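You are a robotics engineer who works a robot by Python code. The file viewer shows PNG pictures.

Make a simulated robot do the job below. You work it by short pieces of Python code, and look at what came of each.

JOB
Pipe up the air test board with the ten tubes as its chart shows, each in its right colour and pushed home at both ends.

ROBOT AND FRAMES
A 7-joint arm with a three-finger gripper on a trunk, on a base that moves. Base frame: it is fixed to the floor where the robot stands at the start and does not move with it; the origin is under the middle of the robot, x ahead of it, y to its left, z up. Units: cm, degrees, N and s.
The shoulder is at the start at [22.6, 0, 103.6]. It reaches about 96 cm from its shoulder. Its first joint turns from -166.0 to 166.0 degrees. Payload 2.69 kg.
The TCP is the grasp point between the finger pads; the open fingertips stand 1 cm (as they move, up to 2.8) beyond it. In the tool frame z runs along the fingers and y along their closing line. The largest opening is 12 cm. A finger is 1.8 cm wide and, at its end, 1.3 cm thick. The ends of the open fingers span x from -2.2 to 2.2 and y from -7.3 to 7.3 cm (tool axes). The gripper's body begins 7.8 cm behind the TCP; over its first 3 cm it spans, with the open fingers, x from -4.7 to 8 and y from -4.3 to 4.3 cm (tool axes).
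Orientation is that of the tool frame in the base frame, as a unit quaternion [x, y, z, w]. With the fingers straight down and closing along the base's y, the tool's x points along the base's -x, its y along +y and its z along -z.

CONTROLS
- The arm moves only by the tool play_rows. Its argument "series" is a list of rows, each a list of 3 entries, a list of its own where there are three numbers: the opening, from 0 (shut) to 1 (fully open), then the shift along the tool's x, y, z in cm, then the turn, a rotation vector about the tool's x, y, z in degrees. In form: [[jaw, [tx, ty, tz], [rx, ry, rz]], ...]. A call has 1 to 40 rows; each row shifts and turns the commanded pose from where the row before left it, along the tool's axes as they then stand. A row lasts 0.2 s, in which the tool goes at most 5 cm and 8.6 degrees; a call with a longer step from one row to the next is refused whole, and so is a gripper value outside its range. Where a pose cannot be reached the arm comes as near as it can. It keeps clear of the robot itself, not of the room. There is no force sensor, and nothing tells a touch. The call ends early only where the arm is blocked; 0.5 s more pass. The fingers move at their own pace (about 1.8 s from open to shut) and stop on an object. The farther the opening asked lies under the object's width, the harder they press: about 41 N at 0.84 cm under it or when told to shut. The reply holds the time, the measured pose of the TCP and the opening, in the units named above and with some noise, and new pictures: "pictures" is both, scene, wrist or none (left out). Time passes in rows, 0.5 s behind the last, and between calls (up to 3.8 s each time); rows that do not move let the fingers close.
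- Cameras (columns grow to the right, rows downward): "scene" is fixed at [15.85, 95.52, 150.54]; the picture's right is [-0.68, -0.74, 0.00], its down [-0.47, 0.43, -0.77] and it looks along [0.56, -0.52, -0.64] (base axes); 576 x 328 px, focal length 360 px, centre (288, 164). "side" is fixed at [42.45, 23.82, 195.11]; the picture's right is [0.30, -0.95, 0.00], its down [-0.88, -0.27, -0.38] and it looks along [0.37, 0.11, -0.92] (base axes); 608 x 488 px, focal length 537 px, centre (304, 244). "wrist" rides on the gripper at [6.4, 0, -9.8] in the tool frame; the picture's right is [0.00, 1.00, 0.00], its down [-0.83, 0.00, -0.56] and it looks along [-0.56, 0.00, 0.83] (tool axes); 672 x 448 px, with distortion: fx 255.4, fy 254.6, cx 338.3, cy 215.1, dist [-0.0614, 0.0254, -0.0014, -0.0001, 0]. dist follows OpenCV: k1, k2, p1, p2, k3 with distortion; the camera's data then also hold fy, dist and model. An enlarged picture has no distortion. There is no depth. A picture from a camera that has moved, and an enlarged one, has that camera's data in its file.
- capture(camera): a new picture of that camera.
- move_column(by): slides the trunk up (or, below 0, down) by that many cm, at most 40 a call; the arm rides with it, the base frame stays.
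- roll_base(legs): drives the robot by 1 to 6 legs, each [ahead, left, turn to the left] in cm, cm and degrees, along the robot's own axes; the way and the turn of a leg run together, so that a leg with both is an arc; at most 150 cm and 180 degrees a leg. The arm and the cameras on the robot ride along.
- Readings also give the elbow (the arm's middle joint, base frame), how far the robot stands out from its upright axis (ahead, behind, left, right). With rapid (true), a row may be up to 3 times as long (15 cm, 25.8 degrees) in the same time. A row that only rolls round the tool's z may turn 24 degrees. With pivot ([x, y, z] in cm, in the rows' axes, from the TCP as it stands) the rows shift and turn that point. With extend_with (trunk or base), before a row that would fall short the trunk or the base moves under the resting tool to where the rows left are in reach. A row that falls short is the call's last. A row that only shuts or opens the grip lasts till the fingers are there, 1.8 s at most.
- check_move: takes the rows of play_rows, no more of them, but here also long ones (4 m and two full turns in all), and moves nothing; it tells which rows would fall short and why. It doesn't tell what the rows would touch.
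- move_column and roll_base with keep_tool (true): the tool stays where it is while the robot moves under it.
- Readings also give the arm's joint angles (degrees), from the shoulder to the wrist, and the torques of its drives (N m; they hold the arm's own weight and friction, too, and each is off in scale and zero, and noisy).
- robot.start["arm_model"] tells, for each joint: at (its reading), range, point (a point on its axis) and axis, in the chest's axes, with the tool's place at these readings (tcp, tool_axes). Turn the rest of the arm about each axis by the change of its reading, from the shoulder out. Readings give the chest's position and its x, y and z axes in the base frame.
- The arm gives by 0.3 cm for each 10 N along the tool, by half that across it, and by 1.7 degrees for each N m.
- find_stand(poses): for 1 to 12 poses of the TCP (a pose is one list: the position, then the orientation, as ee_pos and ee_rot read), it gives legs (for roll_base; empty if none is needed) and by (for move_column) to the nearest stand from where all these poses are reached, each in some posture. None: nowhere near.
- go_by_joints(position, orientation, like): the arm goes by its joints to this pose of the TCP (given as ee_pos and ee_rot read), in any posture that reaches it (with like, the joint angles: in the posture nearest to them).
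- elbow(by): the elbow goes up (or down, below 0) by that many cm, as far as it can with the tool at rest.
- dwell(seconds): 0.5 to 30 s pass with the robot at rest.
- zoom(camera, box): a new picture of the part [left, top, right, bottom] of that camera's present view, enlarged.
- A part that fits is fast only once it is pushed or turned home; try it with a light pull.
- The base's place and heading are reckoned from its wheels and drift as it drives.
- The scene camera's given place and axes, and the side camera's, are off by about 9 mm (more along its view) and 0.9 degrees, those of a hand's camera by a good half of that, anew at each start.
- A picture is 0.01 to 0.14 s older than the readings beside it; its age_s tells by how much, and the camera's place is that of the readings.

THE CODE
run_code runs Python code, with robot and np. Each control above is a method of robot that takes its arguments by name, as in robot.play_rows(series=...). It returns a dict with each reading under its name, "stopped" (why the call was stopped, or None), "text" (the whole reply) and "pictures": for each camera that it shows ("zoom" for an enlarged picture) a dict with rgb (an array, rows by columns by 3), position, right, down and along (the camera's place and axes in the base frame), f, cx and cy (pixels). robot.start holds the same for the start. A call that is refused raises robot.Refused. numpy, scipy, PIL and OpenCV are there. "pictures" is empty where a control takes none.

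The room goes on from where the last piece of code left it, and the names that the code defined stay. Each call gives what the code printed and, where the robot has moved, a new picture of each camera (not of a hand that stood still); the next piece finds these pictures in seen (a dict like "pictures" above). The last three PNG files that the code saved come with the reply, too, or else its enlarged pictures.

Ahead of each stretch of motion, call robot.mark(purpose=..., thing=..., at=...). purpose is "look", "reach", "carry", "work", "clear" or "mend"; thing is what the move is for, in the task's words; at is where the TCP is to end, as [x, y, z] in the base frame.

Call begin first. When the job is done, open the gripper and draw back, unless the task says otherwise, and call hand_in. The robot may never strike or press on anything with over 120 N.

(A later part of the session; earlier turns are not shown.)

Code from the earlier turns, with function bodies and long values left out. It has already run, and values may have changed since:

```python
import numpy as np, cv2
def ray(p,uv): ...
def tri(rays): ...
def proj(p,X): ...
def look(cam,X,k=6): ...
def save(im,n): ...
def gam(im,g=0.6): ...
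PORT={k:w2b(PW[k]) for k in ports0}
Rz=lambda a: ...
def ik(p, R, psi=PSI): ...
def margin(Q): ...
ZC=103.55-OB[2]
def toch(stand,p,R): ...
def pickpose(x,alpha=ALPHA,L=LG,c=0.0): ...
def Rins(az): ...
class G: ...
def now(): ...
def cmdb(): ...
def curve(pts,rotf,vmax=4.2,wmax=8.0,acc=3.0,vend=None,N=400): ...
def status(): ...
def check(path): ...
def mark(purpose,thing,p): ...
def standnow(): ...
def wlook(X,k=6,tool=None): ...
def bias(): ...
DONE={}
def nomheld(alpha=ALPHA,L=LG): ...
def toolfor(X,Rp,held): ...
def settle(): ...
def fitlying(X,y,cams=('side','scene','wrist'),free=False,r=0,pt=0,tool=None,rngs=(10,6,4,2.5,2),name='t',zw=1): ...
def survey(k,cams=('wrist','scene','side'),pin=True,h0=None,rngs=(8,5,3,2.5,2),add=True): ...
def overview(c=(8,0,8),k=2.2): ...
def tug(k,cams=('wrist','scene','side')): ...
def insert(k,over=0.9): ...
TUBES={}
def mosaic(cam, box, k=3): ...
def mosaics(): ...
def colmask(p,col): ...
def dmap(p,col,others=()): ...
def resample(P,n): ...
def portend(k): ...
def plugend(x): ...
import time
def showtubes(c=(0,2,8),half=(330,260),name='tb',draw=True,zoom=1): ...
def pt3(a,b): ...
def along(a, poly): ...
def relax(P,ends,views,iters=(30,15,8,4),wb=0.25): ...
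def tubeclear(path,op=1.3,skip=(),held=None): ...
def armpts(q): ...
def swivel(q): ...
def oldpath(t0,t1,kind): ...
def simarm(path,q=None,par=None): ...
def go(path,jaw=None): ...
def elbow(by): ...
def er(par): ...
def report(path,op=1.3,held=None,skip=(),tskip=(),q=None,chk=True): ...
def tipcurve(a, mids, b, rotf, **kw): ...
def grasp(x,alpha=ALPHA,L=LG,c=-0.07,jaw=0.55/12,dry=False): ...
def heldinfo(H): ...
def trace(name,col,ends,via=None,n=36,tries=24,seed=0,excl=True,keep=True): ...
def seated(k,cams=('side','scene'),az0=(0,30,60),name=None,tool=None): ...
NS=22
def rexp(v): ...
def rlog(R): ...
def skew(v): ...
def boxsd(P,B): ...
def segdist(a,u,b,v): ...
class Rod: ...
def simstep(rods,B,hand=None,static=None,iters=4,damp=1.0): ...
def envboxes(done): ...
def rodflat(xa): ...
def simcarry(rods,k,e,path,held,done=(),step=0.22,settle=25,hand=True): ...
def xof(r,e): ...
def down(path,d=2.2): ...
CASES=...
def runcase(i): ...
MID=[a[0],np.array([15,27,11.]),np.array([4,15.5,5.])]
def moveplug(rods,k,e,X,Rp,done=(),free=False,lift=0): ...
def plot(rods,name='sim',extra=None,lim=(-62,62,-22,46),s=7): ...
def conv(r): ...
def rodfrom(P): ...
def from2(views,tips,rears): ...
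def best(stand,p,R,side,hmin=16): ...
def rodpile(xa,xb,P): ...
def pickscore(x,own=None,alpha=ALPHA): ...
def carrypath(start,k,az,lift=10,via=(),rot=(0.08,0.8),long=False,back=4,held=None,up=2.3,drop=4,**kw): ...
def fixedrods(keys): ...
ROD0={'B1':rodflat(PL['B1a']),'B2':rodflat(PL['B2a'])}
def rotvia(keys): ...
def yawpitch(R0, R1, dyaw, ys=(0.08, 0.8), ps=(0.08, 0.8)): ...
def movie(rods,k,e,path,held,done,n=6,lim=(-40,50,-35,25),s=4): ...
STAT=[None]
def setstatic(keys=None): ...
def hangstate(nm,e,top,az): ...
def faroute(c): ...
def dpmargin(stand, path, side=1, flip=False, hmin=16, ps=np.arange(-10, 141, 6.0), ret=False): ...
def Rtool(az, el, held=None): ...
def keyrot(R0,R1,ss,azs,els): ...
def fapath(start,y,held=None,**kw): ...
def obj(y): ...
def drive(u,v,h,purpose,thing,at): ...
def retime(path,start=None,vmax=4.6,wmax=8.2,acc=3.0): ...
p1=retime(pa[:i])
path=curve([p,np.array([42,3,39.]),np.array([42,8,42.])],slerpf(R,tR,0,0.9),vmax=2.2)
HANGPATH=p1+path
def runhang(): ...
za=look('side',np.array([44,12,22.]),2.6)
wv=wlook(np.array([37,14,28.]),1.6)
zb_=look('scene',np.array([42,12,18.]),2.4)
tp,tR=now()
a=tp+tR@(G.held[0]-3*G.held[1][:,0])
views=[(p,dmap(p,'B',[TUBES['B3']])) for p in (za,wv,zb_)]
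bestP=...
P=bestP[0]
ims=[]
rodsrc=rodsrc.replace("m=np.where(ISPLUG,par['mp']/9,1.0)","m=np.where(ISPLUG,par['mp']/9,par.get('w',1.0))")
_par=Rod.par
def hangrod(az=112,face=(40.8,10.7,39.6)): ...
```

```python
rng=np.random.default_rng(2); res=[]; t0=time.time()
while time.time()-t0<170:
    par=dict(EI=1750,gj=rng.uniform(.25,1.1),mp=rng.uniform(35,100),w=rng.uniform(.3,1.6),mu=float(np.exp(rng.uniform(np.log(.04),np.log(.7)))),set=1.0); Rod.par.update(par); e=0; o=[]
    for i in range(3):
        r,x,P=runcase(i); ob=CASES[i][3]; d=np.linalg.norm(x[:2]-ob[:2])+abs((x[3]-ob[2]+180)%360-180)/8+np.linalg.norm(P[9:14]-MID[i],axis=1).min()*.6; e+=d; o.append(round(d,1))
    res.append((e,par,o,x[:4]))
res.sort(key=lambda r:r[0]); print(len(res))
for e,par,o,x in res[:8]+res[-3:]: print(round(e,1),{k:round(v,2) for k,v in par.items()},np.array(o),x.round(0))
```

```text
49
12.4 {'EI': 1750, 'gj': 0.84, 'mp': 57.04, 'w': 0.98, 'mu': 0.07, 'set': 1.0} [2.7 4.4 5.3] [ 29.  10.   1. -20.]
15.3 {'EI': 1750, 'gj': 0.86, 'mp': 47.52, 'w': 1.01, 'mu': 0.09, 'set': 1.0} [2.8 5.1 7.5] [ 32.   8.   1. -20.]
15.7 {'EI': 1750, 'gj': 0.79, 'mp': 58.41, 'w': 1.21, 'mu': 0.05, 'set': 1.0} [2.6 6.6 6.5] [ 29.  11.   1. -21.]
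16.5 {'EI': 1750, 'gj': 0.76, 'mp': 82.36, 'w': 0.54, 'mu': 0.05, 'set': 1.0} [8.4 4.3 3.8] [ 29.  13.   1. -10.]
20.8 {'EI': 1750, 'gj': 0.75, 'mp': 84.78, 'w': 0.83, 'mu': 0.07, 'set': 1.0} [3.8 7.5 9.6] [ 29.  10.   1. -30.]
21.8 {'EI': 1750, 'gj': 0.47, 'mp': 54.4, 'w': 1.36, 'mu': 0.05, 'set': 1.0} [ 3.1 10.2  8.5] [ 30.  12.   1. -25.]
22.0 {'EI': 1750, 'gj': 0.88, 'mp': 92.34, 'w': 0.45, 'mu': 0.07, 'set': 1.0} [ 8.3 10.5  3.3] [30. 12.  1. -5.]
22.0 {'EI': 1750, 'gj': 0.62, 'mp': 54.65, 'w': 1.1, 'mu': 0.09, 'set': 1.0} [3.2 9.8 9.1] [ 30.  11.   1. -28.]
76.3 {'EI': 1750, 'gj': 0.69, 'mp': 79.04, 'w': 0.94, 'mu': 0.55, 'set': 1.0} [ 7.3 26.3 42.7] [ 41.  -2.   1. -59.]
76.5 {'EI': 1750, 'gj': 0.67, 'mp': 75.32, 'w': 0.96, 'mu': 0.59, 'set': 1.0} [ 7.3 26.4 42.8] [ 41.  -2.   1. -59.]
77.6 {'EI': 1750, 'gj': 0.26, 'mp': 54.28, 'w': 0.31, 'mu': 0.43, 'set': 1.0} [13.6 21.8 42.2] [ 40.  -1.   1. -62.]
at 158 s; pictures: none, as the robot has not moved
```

```python
PAR0=dict(EI=1750,gj=.84,mp=65,w=.9,mu=.07,mt=.2,set=1.0); Rod.par.update(PAR0); setstatic()
rh=hangrod(); print(((rh.nodes()[0]+rh.nodes()[1])/2),rh.nodes()[12])
def fadown(c):
    p,R=cmdb(); gp,gR=toolfor(PORT['FA']+[0,0,2.3],Rins(136),G.held); a=Rz(136)[:,0]
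    return curve([p,(c['u'],c['v'],c['h1']),(c['u2'],c['v2'],c['h2']),gp-a*c['back']+[0,0,c['h']],gp-a*5+[0,0,.5],gp],keyrot(R,gR,[0,.02,.3,.6,.88,.9],[112,112,c['a1'],c['a2'],136,136],[28]*6),vmax=2.6)
RES=[]; t0=time.time(); rng=np.random.default_rng(0)
while time.time()-t0<150 and len(RES)<40:
    c=dict(u=rng.uniform(40,52),v=rng.uniform(-12,6),h1=rng.uniform(30,40),u2=rng.uniform(34,50),v2=rng.uniform(-20,-6),h2=rng.uniform(16,28),back=rng.uniform(13,22),h=rng.uniform(1,8),a1=rng.uniform(70,125),a2=rng.uniform(85,136))
    r=rh.copy(); pa=fadown(c); simcarry([r],0,'b',down(pa),G.held,DONE); RES.append((c,r,xof(r,'a')))
def sheet(RES,lim=(-8,56,-24,28),s=3,lab=lambda i,c:'%d'%i,nc=8):
    ims=[]
    for i,(c,r,x) in enumerate(RES):
        im=plot(r if isinstance(r,list) else [r],None,extra=list(TUBES.values()),lim=lim,s=s)[:int((lim[3]-lim[2])*s),:int((lim[1]-lim[0])*s)].copy(); cv2.putText(im,lab(i,c),(2,10),0,.4,(255,0,0)); ims.append(im)
    while len(ims)%nc: ims.append(ims[0]*0)
    save(np.vstack([np.hstack(ims[i:i+nc]) for i in range(0,len(ims),nc)]),'sim')
sheet(RES)
for i,(c,r,x) in enumerate(RES[:16]): print(i,np.array(list(c.values())).round(0),x.round(0))
```

```text
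[42.86 18.24  5.64] [40.19 22.59 28.1 ]
0 [ 48.  -7.  30.  34.  -9.  27.  18.   6. 100. 133.] [40.  8.  1. 21.  6.  2.]
1 [ 50. -12.  39.  35. -10.  18.  21.   5.  86. 107.] [42.  5.  1.  9.  4.  1.]
2 [ 40. -10.  37.  44. -11.  21.  22.   8. 108. 118.] [41.  7.  1. 18.  7.  2.]
3 [ 48.  -5.  31.  46. -13.  20.  17.   7. 121. 103.] [40.  9.  1. 21.  5.  2.]
4 [ 47.  -6.  36.  39. -15.  27.  15.   5.  75. 127.] [42.  6.  1. 11.  4.  1.]
5 [ 49.  -8.  39.  35. -15.  18.  17.   7.  83.  88.] [43.  6.  1. 11.  1. 36.]
6 [ 45.  -8.  31.  43. -16.  24.  15.   8.  90.  90.] [41.  9.  1. 20.  3.  3.]
7 [ 48.   5.  34.  49. -13.  21.  19.   8. 122. 108.] [40.  9.  1. 23.  4.  3.]
8 [ 49.  -3.  35.  47. -14.  25.  19.   8.  76. 122.] [42.  6.  1. 13.  3.  2.]
9 [ 51.   5.  30.  48.  -6.  27.  14.   8. 119. 127.] [39. 11.  1. 26.  1. -2.]
10 [ 46.  -8.  38.  49. -16.  22.  17.   8.  72. 122.] [43.  5.  1.  7.  1. 30.]
11 [ 47. -11.  37.  34.  -9.  22.  21.   1. 116.  88.] [41.  7.  1. 18.  0. -1.]
12 [ 44.  -4.  40.  43. -16.  19.  21.   3.  77. 100.] [42.  6.  1. 11.  4.  1.]
13 [ 47.  -2.  38.  43. -16.  21.  20.   5. 123. 104.] [41.  7.  1. 17.  7.  1.]
14 [ 47.  -1.  38.  36. -14.  27.  13.   7.  93. 127.] [41.  7.  1. 16.  7.  1.]
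15 [ 40.  -5.  31.  44. -16.  24.  21.   2. 118.  88.] [40. 10.  1. 25.  3.  4.]
at 158 s; pictures: sim.png
```

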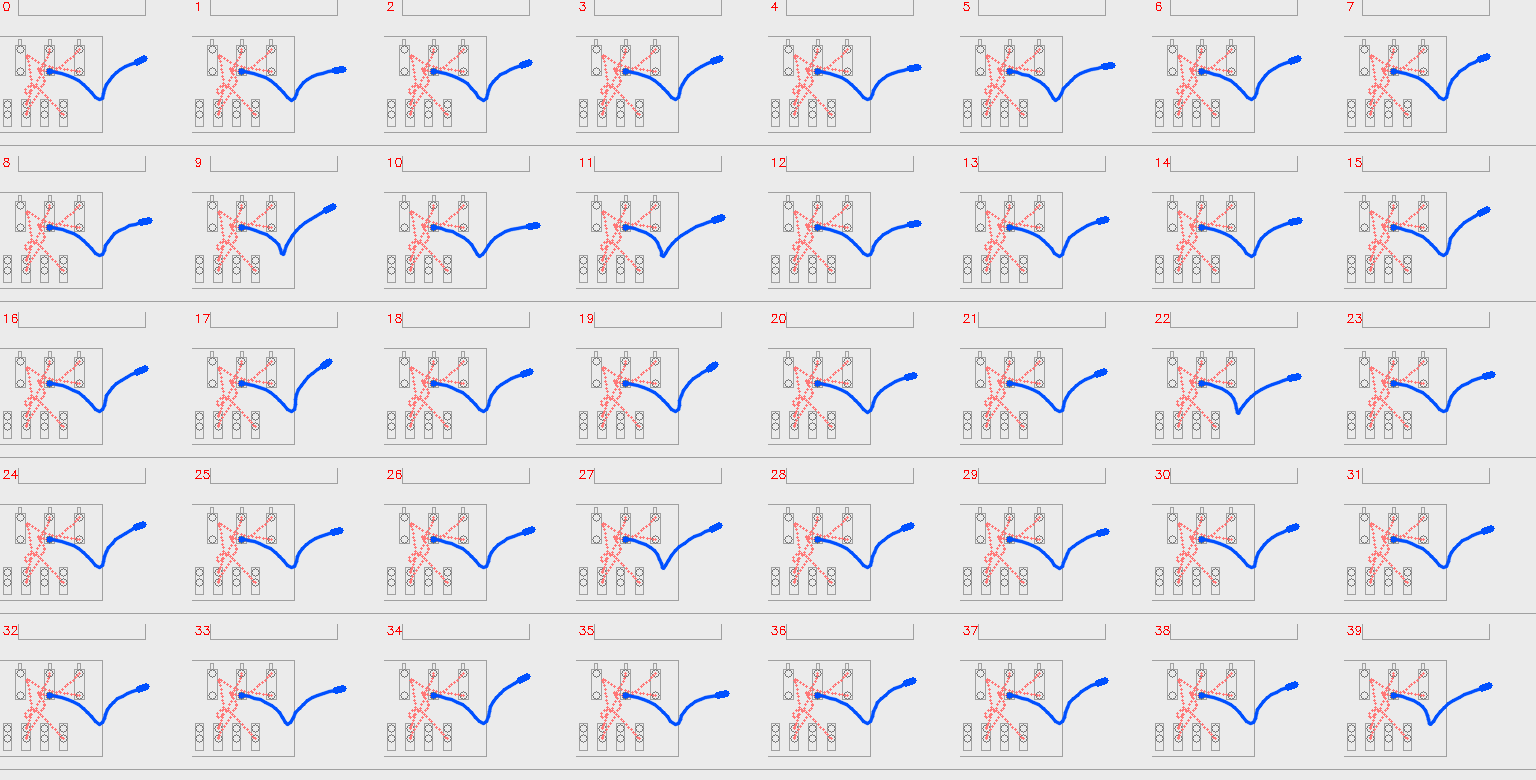

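```python
c=dict(u=45,v=-3,h1=35,u2=42,v2=-12,h2=22,back=18,h=5,a1=112,a2=122); path=fadown(c); report(path,held=G.held); assert 'every row' in check(path)
i=len(path)-9; p1=retime(path[:i],vmax=2.6); print(p1[-1][0])
mark('carry','blue tube, plug to FEED A',path[-1][0]); go(p1); rest=path[i:]; overview((28,0,10),2)
```

```text
rows 28 every row is in reach
 env 29.4 30.0 30.9 31.9 32.8 31.4 29.7 27.8 25.9 23.9 21.9 20.1 18.4 17.0 15.7 13.9 12.4 11.4 9.8 7.9 6.5 5.8 4.6 4.0 3.1 1.3FA 1.0FA 0.9FA
 tubes 35.6 35.3 34.8 33.9 33.0 32.2 31.3 30.3 29.2 28.0 26.7 25.1 23.5 21.7 19.3 16.8 14.3 12.0 9.8 7.9 6.5 5.7 4.2 2.9 2.1 1.6B3 1.3B3 1.2B3
 arm to tubes 12.7 env (7.8, 'table') margin 21.0 q end [ 86.  53. -67. 124. -91.  68. -20.] elbow 1
 arm to tubes 12.7 env (12.5, '4B') margin 21.0 q end [ 93.  78. -84. 124. -75.  42. -24.] elbow 15
[24.88 -8.55 15.54]
t 162.9 tcp [24.9  -8.64 15.46] err [ 0.02 -0.09 -0.09] [-0.07 -0.21 -0.15] open 1.28 q [105.  54. -57. 125. -76.  80. -26.] tau [ 0.02 11.3   5.69  2.95  0.94 -1.62 -0.17] stop None
swivel, elbow h [137.   2.]
at 163 s; pictures: scene, wrist, side, v1.png, v2.png
```

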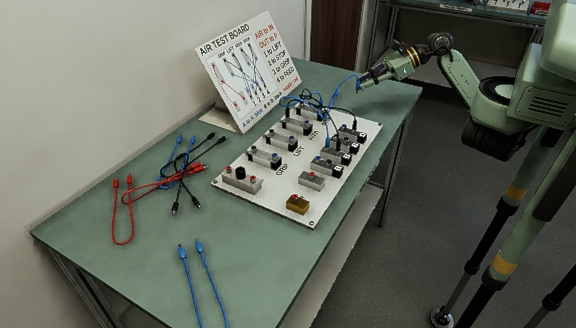

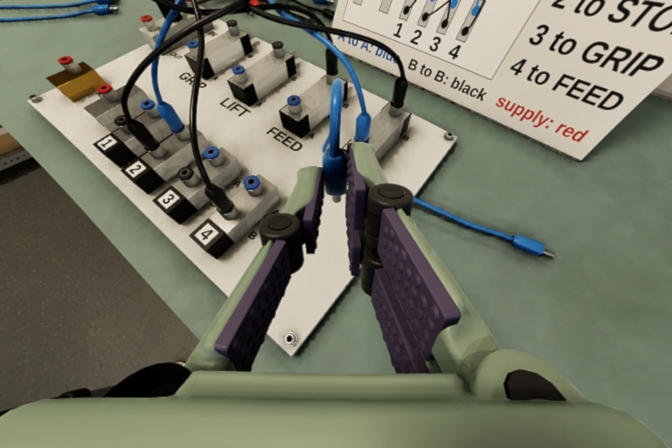

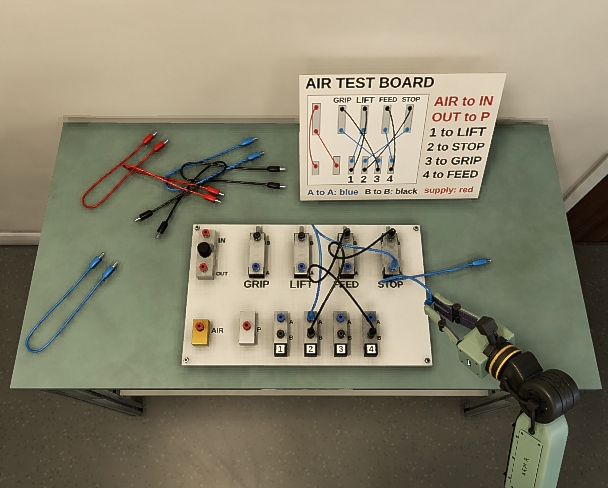

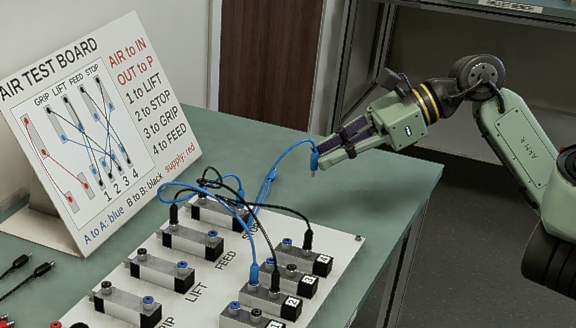

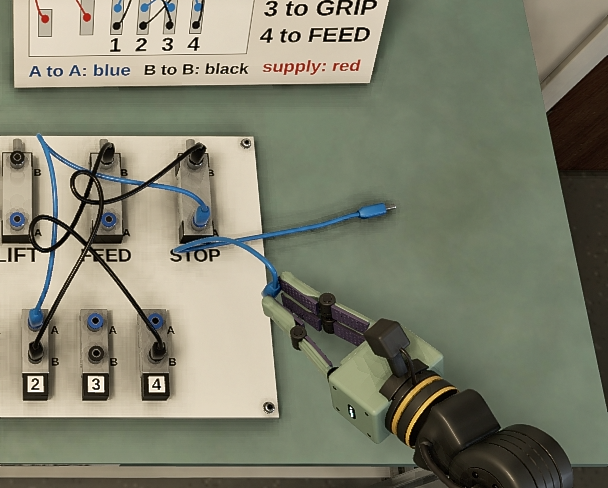

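```python
import inspect, time
names=[n for n,v in globals().items() if inspect.isfunction(v)]
import dis
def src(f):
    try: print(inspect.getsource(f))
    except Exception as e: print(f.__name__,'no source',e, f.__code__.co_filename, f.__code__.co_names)
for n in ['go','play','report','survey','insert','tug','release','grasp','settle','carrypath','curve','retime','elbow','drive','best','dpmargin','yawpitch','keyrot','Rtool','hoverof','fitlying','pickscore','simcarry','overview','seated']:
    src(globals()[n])
```

```text
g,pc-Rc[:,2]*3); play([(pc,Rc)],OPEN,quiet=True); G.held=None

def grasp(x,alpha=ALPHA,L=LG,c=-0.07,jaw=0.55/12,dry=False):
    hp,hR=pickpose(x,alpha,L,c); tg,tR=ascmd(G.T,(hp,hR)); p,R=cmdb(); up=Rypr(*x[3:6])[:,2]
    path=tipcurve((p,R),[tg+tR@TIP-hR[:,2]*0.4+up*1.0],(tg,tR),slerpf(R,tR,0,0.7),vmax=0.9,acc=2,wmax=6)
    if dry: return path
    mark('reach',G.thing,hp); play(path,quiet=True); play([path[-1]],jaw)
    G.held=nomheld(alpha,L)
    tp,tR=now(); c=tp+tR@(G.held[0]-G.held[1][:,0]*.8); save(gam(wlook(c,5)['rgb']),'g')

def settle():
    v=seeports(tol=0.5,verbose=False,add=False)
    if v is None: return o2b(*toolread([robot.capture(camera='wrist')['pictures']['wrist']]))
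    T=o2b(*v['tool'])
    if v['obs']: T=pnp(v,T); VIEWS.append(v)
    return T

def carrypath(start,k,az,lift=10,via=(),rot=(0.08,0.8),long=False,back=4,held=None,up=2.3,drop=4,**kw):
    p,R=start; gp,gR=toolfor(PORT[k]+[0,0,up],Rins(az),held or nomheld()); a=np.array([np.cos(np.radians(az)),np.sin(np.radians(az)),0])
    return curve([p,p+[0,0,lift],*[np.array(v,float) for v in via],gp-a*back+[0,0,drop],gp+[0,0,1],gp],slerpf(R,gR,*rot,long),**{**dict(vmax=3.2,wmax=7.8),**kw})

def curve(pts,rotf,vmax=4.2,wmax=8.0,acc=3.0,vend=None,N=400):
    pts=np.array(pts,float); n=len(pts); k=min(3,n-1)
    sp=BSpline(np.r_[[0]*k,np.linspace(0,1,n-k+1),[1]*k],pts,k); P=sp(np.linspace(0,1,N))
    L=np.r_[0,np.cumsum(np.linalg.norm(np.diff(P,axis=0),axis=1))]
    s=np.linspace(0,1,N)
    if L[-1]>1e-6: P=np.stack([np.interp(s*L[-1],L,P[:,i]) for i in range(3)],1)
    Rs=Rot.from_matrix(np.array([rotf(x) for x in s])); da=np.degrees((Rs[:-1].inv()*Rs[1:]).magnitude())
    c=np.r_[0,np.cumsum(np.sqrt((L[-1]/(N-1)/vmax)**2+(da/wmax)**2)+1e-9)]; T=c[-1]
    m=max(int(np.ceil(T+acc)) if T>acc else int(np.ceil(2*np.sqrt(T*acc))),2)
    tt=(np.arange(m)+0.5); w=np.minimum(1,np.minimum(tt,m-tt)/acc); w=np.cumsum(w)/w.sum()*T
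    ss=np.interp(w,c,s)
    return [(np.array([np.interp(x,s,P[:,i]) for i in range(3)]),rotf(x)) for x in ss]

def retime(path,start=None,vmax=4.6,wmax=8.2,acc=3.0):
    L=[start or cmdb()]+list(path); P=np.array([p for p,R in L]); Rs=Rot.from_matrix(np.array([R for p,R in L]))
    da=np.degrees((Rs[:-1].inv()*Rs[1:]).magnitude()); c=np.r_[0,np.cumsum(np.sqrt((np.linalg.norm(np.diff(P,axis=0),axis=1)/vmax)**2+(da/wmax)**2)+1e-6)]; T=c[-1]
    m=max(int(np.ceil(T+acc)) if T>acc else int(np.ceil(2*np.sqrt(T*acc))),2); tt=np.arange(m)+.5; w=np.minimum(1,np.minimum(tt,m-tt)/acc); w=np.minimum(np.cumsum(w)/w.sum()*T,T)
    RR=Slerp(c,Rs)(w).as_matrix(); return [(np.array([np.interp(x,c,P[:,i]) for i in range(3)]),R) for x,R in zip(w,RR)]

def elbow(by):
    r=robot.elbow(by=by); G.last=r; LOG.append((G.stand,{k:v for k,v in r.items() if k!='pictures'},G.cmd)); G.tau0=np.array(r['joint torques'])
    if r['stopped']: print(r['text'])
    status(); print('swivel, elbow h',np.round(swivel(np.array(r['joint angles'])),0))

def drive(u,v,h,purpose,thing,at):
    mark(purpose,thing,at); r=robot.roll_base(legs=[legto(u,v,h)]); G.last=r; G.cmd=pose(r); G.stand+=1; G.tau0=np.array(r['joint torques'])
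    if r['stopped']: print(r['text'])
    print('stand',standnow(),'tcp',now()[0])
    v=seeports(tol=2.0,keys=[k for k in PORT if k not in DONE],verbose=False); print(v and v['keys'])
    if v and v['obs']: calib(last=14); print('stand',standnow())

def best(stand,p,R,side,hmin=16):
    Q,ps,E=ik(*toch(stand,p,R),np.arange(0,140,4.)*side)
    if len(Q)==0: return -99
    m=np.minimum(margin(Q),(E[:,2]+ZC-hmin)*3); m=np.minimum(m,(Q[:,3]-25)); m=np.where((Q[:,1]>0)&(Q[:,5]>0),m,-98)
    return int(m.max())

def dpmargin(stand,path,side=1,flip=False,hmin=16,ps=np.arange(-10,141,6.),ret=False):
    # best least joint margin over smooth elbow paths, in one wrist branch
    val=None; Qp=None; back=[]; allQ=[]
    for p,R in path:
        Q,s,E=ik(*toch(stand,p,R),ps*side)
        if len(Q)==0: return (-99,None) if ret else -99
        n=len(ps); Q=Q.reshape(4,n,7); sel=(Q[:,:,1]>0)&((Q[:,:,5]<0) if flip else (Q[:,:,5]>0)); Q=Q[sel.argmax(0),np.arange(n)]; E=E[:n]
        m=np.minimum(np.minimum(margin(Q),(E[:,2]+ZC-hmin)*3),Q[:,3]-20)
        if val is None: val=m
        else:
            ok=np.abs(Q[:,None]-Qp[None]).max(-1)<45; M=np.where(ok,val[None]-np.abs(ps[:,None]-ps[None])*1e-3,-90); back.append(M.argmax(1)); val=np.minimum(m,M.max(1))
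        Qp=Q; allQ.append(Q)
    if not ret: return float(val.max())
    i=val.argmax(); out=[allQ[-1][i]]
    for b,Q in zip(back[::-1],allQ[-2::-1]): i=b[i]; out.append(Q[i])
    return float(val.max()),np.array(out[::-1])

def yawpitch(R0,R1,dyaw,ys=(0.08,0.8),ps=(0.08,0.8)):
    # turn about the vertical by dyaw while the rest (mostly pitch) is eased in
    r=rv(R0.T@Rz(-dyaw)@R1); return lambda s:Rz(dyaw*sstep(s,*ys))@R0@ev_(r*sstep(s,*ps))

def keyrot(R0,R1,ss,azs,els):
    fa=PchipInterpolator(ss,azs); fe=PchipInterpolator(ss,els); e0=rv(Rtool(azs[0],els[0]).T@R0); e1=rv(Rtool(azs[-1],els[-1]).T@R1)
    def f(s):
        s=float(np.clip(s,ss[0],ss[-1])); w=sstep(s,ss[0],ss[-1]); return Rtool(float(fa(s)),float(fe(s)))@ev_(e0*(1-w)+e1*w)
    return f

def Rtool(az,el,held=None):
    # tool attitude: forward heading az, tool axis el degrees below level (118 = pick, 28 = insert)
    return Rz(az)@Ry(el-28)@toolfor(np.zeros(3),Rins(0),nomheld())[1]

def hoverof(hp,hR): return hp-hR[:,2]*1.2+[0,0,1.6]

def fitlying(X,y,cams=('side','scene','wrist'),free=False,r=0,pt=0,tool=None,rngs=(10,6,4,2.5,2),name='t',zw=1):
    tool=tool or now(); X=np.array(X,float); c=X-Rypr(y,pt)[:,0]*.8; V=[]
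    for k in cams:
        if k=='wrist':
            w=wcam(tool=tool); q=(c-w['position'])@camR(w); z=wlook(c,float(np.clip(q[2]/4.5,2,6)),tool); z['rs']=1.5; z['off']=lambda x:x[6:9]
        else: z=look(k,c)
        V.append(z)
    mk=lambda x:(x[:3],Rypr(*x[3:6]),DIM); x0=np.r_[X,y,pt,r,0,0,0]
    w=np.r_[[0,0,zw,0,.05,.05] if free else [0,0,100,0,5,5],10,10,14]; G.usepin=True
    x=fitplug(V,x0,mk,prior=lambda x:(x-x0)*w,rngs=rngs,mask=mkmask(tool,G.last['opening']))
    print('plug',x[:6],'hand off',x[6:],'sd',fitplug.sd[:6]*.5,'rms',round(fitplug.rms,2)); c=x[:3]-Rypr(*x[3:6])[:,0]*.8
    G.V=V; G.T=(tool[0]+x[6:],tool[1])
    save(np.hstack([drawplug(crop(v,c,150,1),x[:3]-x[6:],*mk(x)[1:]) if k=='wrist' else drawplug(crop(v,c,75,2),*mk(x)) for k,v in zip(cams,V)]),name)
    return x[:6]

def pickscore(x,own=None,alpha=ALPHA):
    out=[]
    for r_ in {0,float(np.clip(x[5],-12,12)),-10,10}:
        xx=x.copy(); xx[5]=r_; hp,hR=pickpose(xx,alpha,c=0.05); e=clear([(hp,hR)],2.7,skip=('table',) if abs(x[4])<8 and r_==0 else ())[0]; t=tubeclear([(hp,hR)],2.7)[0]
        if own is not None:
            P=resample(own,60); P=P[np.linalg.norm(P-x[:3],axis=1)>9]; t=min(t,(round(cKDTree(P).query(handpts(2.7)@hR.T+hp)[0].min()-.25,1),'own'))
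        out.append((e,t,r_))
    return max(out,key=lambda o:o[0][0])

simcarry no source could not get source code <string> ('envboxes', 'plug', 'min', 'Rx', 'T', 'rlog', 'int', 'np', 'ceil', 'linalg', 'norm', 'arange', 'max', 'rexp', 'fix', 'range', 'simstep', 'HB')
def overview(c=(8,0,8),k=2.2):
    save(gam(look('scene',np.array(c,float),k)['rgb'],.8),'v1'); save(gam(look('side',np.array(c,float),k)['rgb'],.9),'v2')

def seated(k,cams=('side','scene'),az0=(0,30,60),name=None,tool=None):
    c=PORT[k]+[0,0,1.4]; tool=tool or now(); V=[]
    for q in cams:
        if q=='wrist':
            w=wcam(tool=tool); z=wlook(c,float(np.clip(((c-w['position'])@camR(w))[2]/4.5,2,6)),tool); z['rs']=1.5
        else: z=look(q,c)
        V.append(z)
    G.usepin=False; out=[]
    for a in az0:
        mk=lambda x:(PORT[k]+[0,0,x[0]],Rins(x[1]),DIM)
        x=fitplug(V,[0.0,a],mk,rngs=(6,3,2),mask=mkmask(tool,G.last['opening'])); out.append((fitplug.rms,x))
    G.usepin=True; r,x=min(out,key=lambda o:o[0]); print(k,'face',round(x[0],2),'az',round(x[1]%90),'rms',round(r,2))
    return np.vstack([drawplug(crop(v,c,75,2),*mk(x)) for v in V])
at 163 s; pictures: none, as the robot has not moved
```

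```python
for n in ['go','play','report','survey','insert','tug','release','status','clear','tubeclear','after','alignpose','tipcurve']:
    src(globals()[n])
overview((20,0,8),2.2)
```

```text
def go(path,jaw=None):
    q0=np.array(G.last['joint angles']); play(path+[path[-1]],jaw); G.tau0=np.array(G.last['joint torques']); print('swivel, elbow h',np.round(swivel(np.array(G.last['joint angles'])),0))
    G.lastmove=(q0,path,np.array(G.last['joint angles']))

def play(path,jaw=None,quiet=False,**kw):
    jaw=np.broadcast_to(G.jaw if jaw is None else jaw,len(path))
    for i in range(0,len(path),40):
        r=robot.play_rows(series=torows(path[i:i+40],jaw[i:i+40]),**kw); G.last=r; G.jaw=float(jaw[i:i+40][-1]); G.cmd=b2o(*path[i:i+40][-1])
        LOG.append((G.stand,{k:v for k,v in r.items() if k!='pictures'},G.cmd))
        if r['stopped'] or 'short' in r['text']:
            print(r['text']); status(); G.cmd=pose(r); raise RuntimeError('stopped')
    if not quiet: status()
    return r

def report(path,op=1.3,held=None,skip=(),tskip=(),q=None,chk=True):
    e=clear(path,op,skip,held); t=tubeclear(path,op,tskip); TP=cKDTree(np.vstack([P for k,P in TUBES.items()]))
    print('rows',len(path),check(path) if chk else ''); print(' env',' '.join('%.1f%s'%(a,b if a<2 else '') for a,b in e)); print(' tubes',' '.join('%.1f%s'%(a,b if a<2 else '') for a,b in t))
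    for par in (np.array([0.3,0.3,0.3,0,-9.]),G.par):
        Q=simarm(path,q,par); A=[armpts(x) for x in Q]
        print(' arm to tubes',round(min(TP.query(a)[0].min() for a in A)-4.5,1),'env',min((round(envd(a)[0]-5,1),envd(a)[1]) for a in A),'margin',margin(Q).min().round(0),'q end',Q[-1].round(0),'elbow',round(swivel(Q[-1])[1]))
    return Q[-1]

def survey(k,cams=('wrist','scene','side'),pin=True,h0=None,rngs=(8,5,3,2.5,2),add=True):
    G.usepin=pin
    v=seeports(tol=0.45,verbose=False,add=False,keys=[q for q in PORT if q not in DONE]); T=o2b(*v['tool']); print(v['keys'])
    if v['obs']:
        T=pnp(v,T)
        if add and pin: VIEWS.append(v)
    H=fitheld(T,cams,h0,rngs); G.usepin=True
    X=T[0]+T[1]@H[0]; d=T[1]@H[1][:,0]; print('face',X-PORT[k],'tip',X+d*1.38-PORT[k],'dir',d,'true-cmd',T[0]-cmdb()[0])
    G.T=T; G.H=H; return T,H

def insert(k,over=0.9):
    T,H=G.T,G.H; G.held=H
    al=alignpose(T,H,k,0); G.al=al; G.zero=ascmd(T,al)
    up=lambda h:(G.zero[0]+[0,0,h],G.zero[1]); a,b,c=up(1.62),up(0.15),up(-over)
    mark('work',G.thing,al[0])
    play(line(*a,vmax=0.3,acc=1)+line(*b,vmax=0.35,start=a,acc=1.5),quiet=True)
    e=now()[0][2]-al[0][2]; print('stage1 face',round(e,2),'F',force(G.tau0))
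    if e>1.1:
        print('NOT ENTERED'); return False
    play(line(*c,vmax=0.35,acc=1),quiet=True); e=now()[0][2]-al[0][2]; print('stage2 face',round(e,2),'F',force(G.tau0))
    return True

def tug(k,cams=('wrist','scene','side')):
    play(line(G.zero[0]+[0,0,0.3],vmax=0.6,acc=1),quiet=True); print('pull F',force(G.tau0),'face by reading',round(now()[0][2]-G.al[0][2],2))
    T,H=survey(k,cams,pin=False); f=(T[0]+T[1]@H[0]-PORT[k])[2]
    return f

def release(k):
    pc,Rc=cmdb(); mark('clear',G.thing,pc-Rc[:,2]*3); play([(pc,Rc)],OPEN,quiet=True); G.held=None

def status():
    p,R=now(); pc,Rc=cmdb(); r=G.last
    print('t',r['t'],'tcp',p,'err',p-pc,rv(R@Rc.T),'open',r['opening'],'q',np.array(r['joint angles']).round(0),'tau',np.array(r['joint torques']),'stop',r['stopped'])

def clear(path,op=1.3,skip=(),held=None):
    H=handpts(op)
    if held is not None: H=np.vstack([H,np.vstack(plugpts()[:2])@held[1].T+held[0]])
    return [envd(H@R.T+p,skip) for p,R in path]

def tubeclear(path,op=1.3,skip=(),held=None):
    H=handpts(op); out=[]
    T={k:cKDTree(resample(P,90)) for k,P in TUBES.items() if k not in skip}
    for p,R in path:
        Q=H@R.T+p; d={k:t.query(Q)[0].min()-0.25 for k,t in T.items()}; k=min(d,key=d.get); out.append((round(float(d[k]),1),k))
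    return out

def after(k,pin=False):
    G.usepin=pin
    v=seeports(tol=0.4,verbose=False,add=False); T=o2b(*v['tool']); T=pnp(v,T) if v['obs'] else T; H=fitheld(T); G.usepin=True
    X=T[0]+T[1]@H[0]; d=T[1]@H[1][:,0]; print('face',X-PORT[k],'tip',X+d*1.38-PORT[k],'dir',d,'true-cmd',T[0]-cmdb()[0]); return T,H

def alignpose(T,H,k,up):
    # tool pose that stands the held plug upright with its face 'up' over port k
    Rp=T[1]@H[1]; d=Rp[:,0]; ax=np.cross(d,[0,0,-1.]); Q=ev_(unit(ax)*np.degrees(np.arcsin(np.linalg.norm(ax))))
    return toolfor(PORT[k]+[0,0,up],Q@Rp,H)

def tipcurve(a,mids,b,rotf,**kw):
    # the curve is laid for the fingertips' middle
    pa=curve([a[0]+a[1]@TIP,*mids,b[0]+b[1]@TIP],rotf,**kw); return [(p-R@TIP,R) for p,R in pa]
at 163 s; pictures: v1.png, v2.png
```

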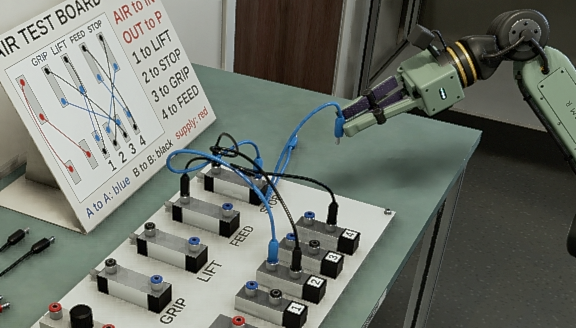

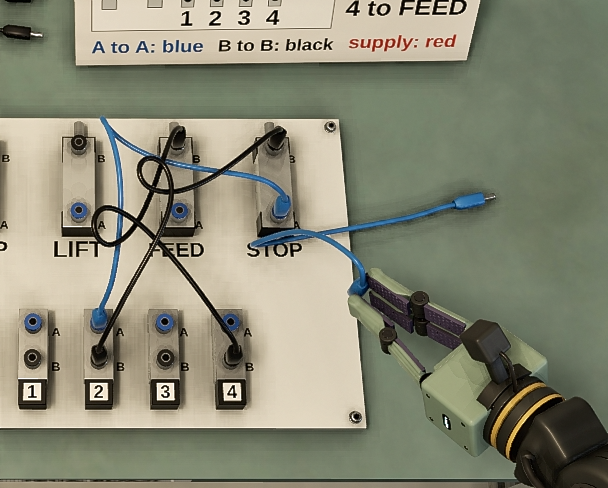

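```python
status()
print(len(rest)); 
for p,R in rest: print(p.round(1), end=' ')
pa=retime(rest,vmax=2.6)
qe=report(pa,1.3,held=G.held)
print(swivel(np.array(G.last['joint angles'])))
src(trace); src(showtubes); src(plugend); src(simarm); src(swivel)
print(G.par)
```

```text
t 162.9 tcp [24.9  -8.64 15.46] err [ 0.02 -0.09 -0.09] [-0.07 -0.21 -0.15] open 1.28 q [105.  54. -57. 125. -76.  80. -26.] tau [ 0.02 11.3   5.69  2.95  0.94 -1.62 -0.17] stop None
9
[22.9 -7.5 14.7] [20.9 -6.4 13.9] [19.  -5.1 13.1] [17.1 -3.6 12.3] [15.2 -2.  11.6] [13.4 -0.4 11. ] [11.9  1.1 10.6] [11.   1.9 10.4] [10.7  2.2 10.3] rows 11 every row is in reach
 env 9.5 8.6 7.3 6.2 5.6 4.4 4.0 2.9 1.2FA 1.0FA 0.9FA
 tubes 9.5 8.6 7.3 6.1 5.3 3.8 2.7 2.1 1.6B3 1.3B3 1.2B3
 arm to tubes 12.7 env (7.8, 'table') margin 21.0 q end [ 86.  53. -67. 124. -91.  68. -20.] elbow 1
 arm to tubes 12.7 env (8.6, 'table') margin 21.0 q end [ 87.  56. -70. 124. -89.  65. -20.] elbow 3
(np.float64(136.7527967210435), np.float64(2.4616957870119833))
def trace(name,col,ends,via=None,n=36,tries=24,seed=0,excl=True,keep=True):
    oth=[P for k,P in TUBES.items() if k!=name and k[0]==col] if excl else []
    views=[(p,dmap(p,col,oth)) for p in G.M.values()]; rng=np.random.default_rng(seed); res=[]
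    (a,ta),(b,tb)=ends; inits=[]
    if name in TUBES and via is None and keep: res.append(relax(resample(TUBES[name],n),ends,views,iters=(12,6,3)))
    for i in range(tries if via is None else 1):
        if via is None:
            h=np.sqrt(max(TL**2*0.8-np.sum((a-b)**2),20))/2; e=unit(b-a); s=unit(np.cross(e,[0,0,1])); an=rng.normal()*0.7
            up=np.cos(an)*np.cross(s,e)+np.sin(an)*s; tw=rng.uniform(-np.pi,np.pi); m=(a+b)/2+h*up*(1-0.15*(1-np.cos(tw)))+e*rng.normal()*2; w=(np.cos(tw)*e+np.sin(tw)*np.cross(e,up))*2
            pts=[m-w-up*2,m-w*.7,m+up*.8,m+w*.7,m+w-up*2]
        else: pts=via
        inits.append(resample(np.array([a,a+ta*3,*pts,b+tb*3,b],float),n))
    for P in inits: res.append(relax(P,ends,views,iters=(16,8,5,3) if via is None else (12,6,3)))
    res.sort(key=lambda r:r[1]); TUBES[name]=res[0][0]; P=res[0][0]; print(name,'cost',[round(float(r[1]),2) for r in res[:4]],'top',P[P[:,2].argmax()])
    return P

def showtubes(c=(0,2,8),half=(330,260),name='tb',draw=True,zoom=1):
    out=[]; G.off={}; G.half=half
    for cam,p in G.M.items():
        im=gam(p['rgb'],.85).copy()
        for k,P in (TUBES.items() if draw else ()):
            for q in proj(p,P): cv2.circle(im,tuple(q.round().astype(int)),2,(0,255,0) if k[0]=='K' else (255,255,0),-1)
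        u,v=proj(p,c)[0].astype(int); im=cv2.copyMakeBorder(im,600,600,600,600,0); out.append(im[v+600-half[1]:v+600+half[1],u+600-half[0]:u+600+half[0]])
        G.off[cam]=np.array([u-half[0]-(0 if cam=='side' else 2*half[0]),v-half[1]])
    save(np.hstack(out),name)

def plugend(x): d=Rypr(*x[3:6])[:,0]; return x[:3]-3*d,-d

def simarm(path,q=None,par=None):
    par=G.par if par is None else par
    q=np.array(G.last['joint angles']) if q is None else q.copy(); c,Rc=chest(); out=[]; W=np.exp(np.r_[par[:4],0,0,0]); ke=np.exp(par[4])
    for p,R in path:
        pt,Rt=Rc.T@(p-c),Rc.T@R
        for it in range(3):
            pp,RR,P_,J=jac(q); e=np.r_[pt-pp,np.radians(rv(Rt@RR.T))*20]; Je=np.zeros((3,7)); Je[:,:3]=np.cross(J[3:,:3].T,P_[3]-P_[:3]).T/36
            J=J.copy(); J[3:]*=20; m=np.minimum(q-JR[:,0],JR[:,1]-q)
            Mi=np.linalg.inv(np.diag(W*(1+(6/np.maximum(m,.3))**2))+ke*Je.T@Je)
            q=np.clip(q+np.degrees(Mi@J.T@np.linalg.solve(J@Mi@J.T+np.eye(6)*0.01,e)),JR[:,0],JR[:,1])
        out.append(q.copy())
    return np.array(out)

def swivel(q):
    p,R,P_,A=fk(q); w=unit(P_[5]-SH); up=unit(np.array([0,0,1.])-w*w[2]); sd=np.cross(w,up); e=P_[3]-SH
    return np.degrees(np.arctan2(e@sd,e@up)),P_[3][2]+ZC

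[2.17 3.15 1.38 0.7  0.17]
at 163 s; pictures: scene, wrist, side
```

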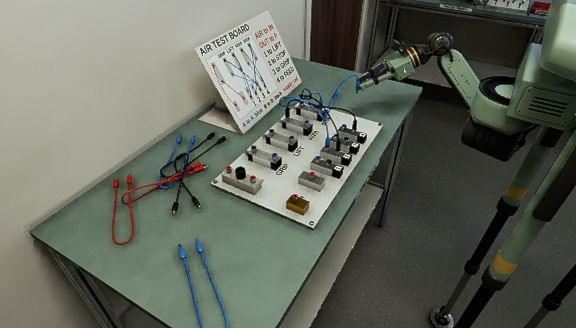

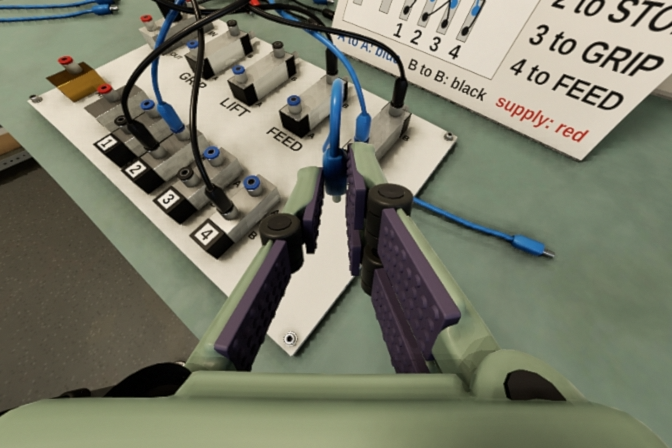

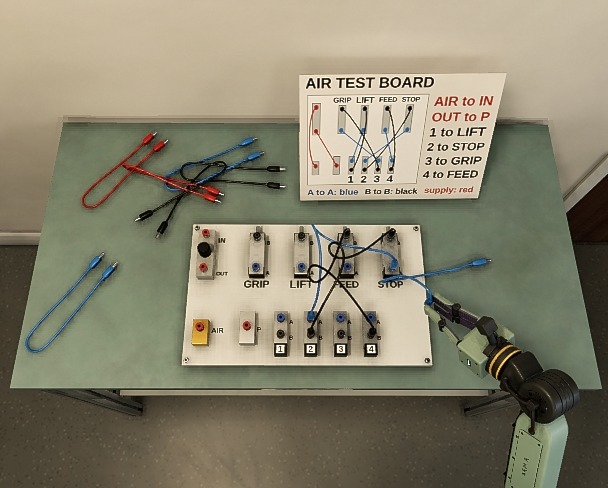

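```python
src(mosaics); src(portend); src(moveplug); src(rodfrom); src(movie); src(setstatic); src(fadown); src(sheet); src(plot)
xl=fitlying([40,4.5,0.65],10,cams=('side',))
```

```text
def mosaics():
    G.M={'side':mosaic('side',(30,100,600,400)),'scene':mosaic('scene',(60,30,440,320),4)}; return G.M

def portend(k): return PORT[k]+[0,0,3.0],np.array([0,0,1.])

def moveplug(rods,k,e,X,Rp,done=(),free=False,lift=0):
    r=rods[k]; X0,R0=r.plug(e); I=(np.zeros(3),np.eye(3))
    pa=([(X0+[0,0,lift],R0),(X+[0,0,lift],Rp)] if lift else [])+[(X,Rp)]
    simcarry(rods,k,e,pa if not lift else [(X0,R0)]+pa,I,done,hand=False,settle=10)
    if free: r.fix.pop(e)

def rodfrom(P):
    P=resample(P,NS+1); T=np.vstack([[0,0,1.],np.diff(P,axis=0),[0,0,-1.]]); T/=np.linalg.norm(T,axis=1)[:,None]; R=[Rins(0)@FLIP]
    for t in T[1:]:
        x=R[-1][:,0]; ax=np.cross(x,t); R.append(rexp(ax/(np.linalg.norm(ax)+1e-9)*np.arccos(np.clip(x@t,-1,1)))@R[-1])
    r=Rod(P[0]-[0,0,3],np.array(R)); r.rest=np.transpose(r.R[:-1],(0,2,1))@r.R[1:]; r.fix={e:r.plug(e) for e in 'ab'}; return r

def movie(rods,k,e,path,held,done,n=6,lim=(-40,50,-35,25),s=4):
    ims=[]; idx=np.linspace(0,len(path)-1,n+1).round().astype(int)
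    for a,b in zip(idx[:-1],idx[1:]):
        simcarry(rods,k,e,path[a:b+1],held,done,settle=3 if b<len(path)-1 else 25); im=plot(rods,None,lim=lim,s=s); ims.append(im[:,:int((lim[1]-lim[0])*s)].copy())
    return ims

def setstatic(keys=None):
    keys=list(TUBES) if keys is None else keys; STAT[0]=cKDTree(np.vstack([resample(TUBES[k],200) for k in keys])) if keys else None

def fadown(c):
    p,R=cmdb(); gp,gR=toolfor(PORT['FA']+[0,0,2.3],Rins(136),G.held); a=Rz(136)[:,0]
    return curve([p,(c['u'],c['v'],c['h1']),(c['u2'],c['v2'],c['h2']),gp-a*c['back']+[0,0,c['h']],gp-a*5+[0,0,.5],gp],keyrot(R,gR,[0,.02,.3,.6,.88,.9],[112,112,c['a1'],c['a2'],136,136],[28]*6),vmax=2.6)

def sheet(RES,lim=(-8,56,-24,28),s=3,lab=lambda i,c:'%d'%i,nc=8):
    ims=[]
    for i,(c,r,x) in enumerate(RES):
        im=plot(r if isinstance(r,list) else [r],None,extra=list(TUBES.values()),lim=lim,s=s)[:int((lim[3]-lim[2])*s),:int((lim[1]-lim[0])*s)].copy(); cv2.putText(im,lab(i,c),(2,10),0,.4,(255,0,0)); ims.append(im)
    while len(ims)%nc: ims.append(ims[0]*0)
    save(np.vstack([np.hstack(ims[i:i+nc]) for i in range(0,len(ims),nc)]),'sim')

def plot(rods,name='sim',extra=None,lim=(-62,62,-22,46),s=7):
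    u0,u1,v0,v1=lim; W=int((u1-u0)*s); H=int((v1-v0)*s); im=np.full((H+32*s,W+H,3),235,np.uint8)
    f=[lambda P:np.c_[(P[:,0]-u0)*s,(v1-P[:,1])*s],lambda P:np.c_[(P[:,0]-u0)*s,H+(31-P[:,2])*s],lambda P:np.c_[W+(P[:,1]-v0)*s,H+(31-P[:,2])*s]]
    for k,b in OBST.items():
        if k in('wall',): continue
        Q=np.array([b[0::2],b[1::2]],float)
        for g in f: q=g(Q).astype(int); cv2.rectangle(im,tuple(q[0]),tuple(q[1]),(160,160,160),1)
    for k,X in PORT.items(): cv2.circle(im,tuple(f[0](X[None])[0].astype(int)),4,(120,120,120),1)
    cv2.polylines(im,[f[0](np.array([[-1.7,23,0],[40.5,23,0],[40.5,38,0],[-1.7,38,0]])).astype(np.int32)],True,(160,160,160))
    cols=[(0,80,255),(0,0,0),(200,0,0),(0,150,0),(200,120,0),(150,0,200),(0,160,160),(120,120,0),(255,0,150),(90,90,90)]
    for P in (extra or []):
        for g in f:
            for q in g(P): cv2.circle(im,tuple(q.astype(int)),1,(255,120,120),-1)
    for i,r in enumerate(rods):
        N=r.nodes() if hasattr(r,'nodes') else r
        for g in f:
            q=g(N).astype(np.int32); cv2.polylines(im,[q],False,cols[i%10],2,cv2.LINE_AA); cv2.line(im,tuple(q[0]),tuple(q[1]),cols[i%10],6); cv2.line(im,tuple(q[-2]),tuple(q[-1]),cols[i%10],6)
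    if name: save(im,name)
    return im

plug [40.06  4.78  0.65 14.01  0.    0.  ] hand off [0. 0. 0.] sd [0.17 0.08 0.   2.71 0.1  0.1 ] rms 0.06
at 163 s; pictures: t.png
```

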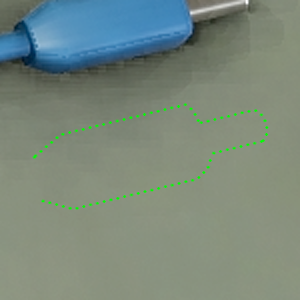

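```python
st=standnow(); print(st)
for nm,(p,R) in [('now',cmdb()),('FA',pa[-1]),('4A',toolfor(PORT['4A']+[0,0,2.3],Rins(205),G.held)),('pick',pickpose(np.array([35,8,.65,15,0,0.])))]:
    Q,ps,E=ik(*toch(st,p,R),np.arange(40,141,15.))
    sel=(Q[:,1]>0)&(Q[:,5]>0)
    print(nm)
    for q,s,e in zip(Q[sel],ps[sel],E[sel]): print('  ',s,q.round(0),'m',margin(q[None]).round(0),'eh',round(e[2]+ZC))
```

```text
[  4.37 -68.84  89.44   0.16]
now
   40.0 [ 113.  137. -111.  125.   35.   42. -117.] m [-13.] eh 47
   55.0 [ 118.  124. -101.  125.   13.   36.  -97.] m [-0.] eh 42
   70.0 [120. 111. -93. 125. -13.  36. -75.] m [13.] eh 35
   85.0 [120.  98. -86. 125. -35.  41. -55.] m [22.] eh 27
   100.0 [118.  85. -79. 125. -51.  51. -42.] m [22.] eh 19
   115.0 [114.  72. -71. 125. -63.  62. -33.] m [22.] eh 12
   130.0 [109.  59. -62. 125. -72.  74. -28.] m [22.] eh 5
FA
   40.0 [  81.  132. -120.  124.   54.   26. -131.] m [-8.] eh 45
   55.0 [  88.  120. -109.  124.   21.   18. -103.] m [4.] eh 39
   70.0 [  92.  107. -100.  124.  -27.   19.  -61.] m [17.] eh 32
   85.0 [ 93.  94. -93. 124. -57.  28. -35.] m [23.] eh 24
   100.0 [ 93.  81. -86. 124. -73.  40. -25.] m [23.] eh 16
   115.0 [ 91.  68. -78. 124. -82.  53. -21.] m [23.] eh 9
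   130.0 [ 87.  55. -69. 124. -90.  66. -20.] m [23.] eh 2
4A
   40.0 [  61.  121. -132.   85.    4.   94. -130.] m [3.] eh 38
   55.0 [  67.  112. -118.   85.   -6.   94. -120.] m [12.] eh 34
   70.0 [  71.  103. -105.   85.  -16.   97. -110.] m [18.] eh 29
   85.0 [  73.   93.  -94.   85.  -26.  100. -100.] m [15.] eh 23
   100.0 [ 73.  83. -83.  85. -35. 105. -91.] m [10.] eh 18
   115.0 [ 71.  73. -72.  85. -44. 112. -83.] m [3.] eh 12
   130.0 [ 66.  64. -59.  85. -51. 119. -75.] m [-4.] eh 8
pick
   40.0 [  55.  127. -127.   95.  -81.   62.  -73.] m [-3.] eh 42
   55.0 [  61.  117. -113.   95.  -92.   73.  -73.] m [7.] eh 37
   70.0 [  65.  107. -102.   95. -102.   84.  -74.] m [17.] eh 31
   85.0 [  66.   96.  -91.   95. -112.   95.  -77.] m [20.] eh 25
   100.0 [  65.   85.  -81.   95. -123.  105.  -82.] m [10.] eh 19
   115.0 [  63.   74.  -71.   95. -135.  113.  -90.] m [2.] eh 13
   130.0 [  58.   64.  -59.   95. -150.  120. -100.] m [-5.] eh 8
at 163 s; pictures: none, as the robot has not moved
```

```python
mark('carry',G.thing,pa[-1][0]); elbow(22)
qe=report(pa,1.3,held=G.held)
go(pa); overview((14,2,8),2.6)
```

```text
t 164.8 tcp [24.93 -8.66 15.47] err [ 0.05 -0.11 -0.08] [-0.07 -0.21 -0.15] open 1.28 q [119.  93. -84. 125. -41.  44. -50.] tau [ 0.12 10.67  7.95  0.17  1.03 -0.97 -0.15] stop None
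swivel, elbow h [90. 24.]
rows 11 every row is in reach
 env 9.5 8.6 7.3 6.2 5.6 4.4 4.0 2.9 1.2FA 1.0FA 0.9FA
 tubes 9.5 8.6 7.3 6.1 5.3 3.8 2.7 2.1 1.6B3 1.3B3 1.2B3
 arm to tubes 12.7 env (12.5, '4B') margin 22.0 q end [ 92.  98. -95. 124. -51.  25. -40.] elbow 26
 arm to tubes 12.7 env (12.5, '4B') margin 22.0 q end [ 93.  94. -93. 124. -57.  28. -35.] elbow 24
t 167.4 tcp [10.72  2.13 10.45] err [ 0.06 -0.11  0.12] [-0.25 -0.08 -0.23] open 1.28 q [ 93.  99. -95. 124. -49.  24. -41.] tau [ 0.01 11.76  7.92  0.27  0.63 -1.24 -0.2 ] stop None
swivel, elbow h [80. 27.]
at 167 s; pictures: scene, wrist, side, v1.png, v2.png
```

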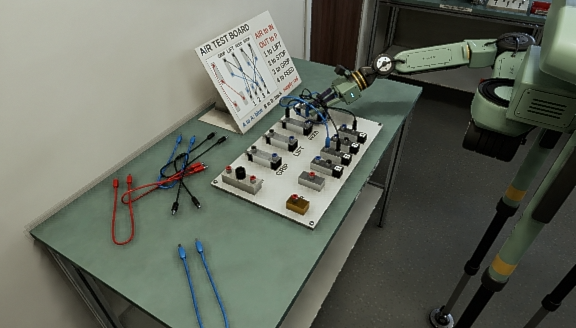

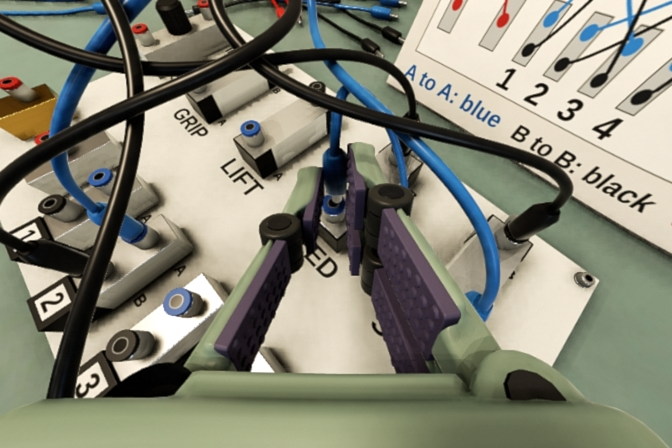

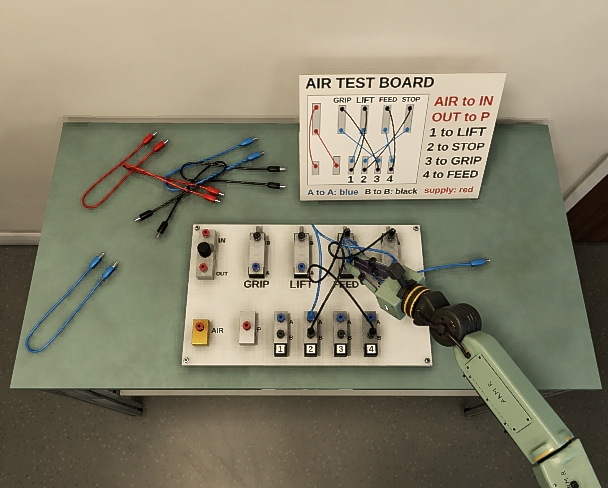

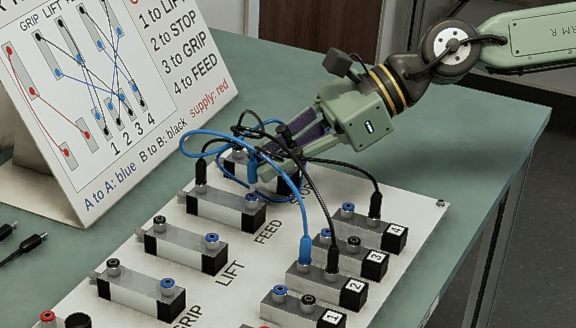

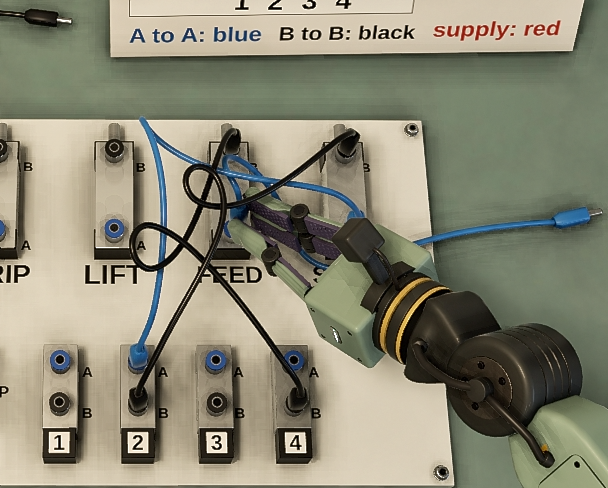

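```python
T,H=survey('FA'); heldinfo(H)
```

```text
['OUT', 'LB', 'LA', 'P', '1A', '1B', '3A', '3B']
pnp [ 0.04  0.23 -0.07 -0.06  0.04 -0.04] res 0.022661832650062122
held [ 0.08  0.08  0.04 -0.38 -1.01  1.4 ] sd [0.01 0.   0.01 0.73 0.17 0.11] rms 0.49
face [0.24 0.05 2.06] tip [0.28 0.05 0.68] dir [ 0.03  0.   -1.  ] true-cmd [ 0.14  0.02 -0.15]
vs nominal: shift [0.08 0.08 0.04] rot [-0.38 -1.01  1.4 ]
  thumb corner [-1.95 -0.68 -0.04]  rear finger inner [-1.49  0.6   0.18]  rear finger outer [-3.09  0.65 -0.63]  front finger inner [-0.74  0.58  0.56]
at 167 s; pictures: t.png
```

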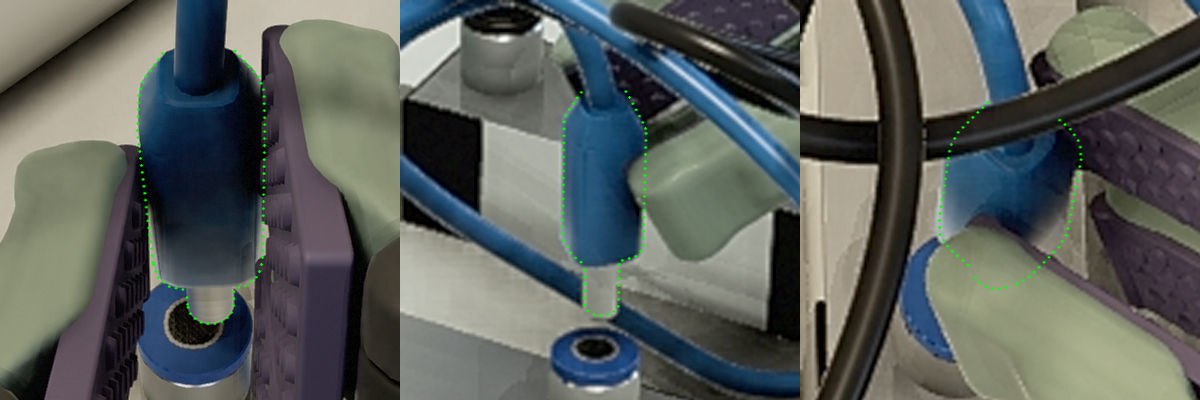

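```python
if insert('FA'): f=tug('FA'); print('face',f)
```

```text
stage1 face 0.64 F [-0.94  3.36  5.4 ]
stage2 face 0.13 F [-1.08  3.76 12.14]
pull F [ 1.77 -2.55 -8.63] face by reading 0.19
['GB', 'GA', 'LB', 'LA', 'P', '1A', '3A', '3B']
pnp [ 0.01  0.06 -0.1  -0.12  0.05  0.04] res 0.005667693551747397
held [ 0.01  0.    0.05 -0.95 -1.26 -0.03] sd [0.01 0.01 0.01 0.7  0.24 0.17] rms 0.42
face [-0.02  0.01  0.06] tip [ 0.   -0.02 -1.32] dir [ 0.02 -0.02 -1.  ] true-cmd [ 0.08  0.08 -0.36]
face 0.062151836780394376
at 172 s; pictures: scene, wrist, side, t.png
```

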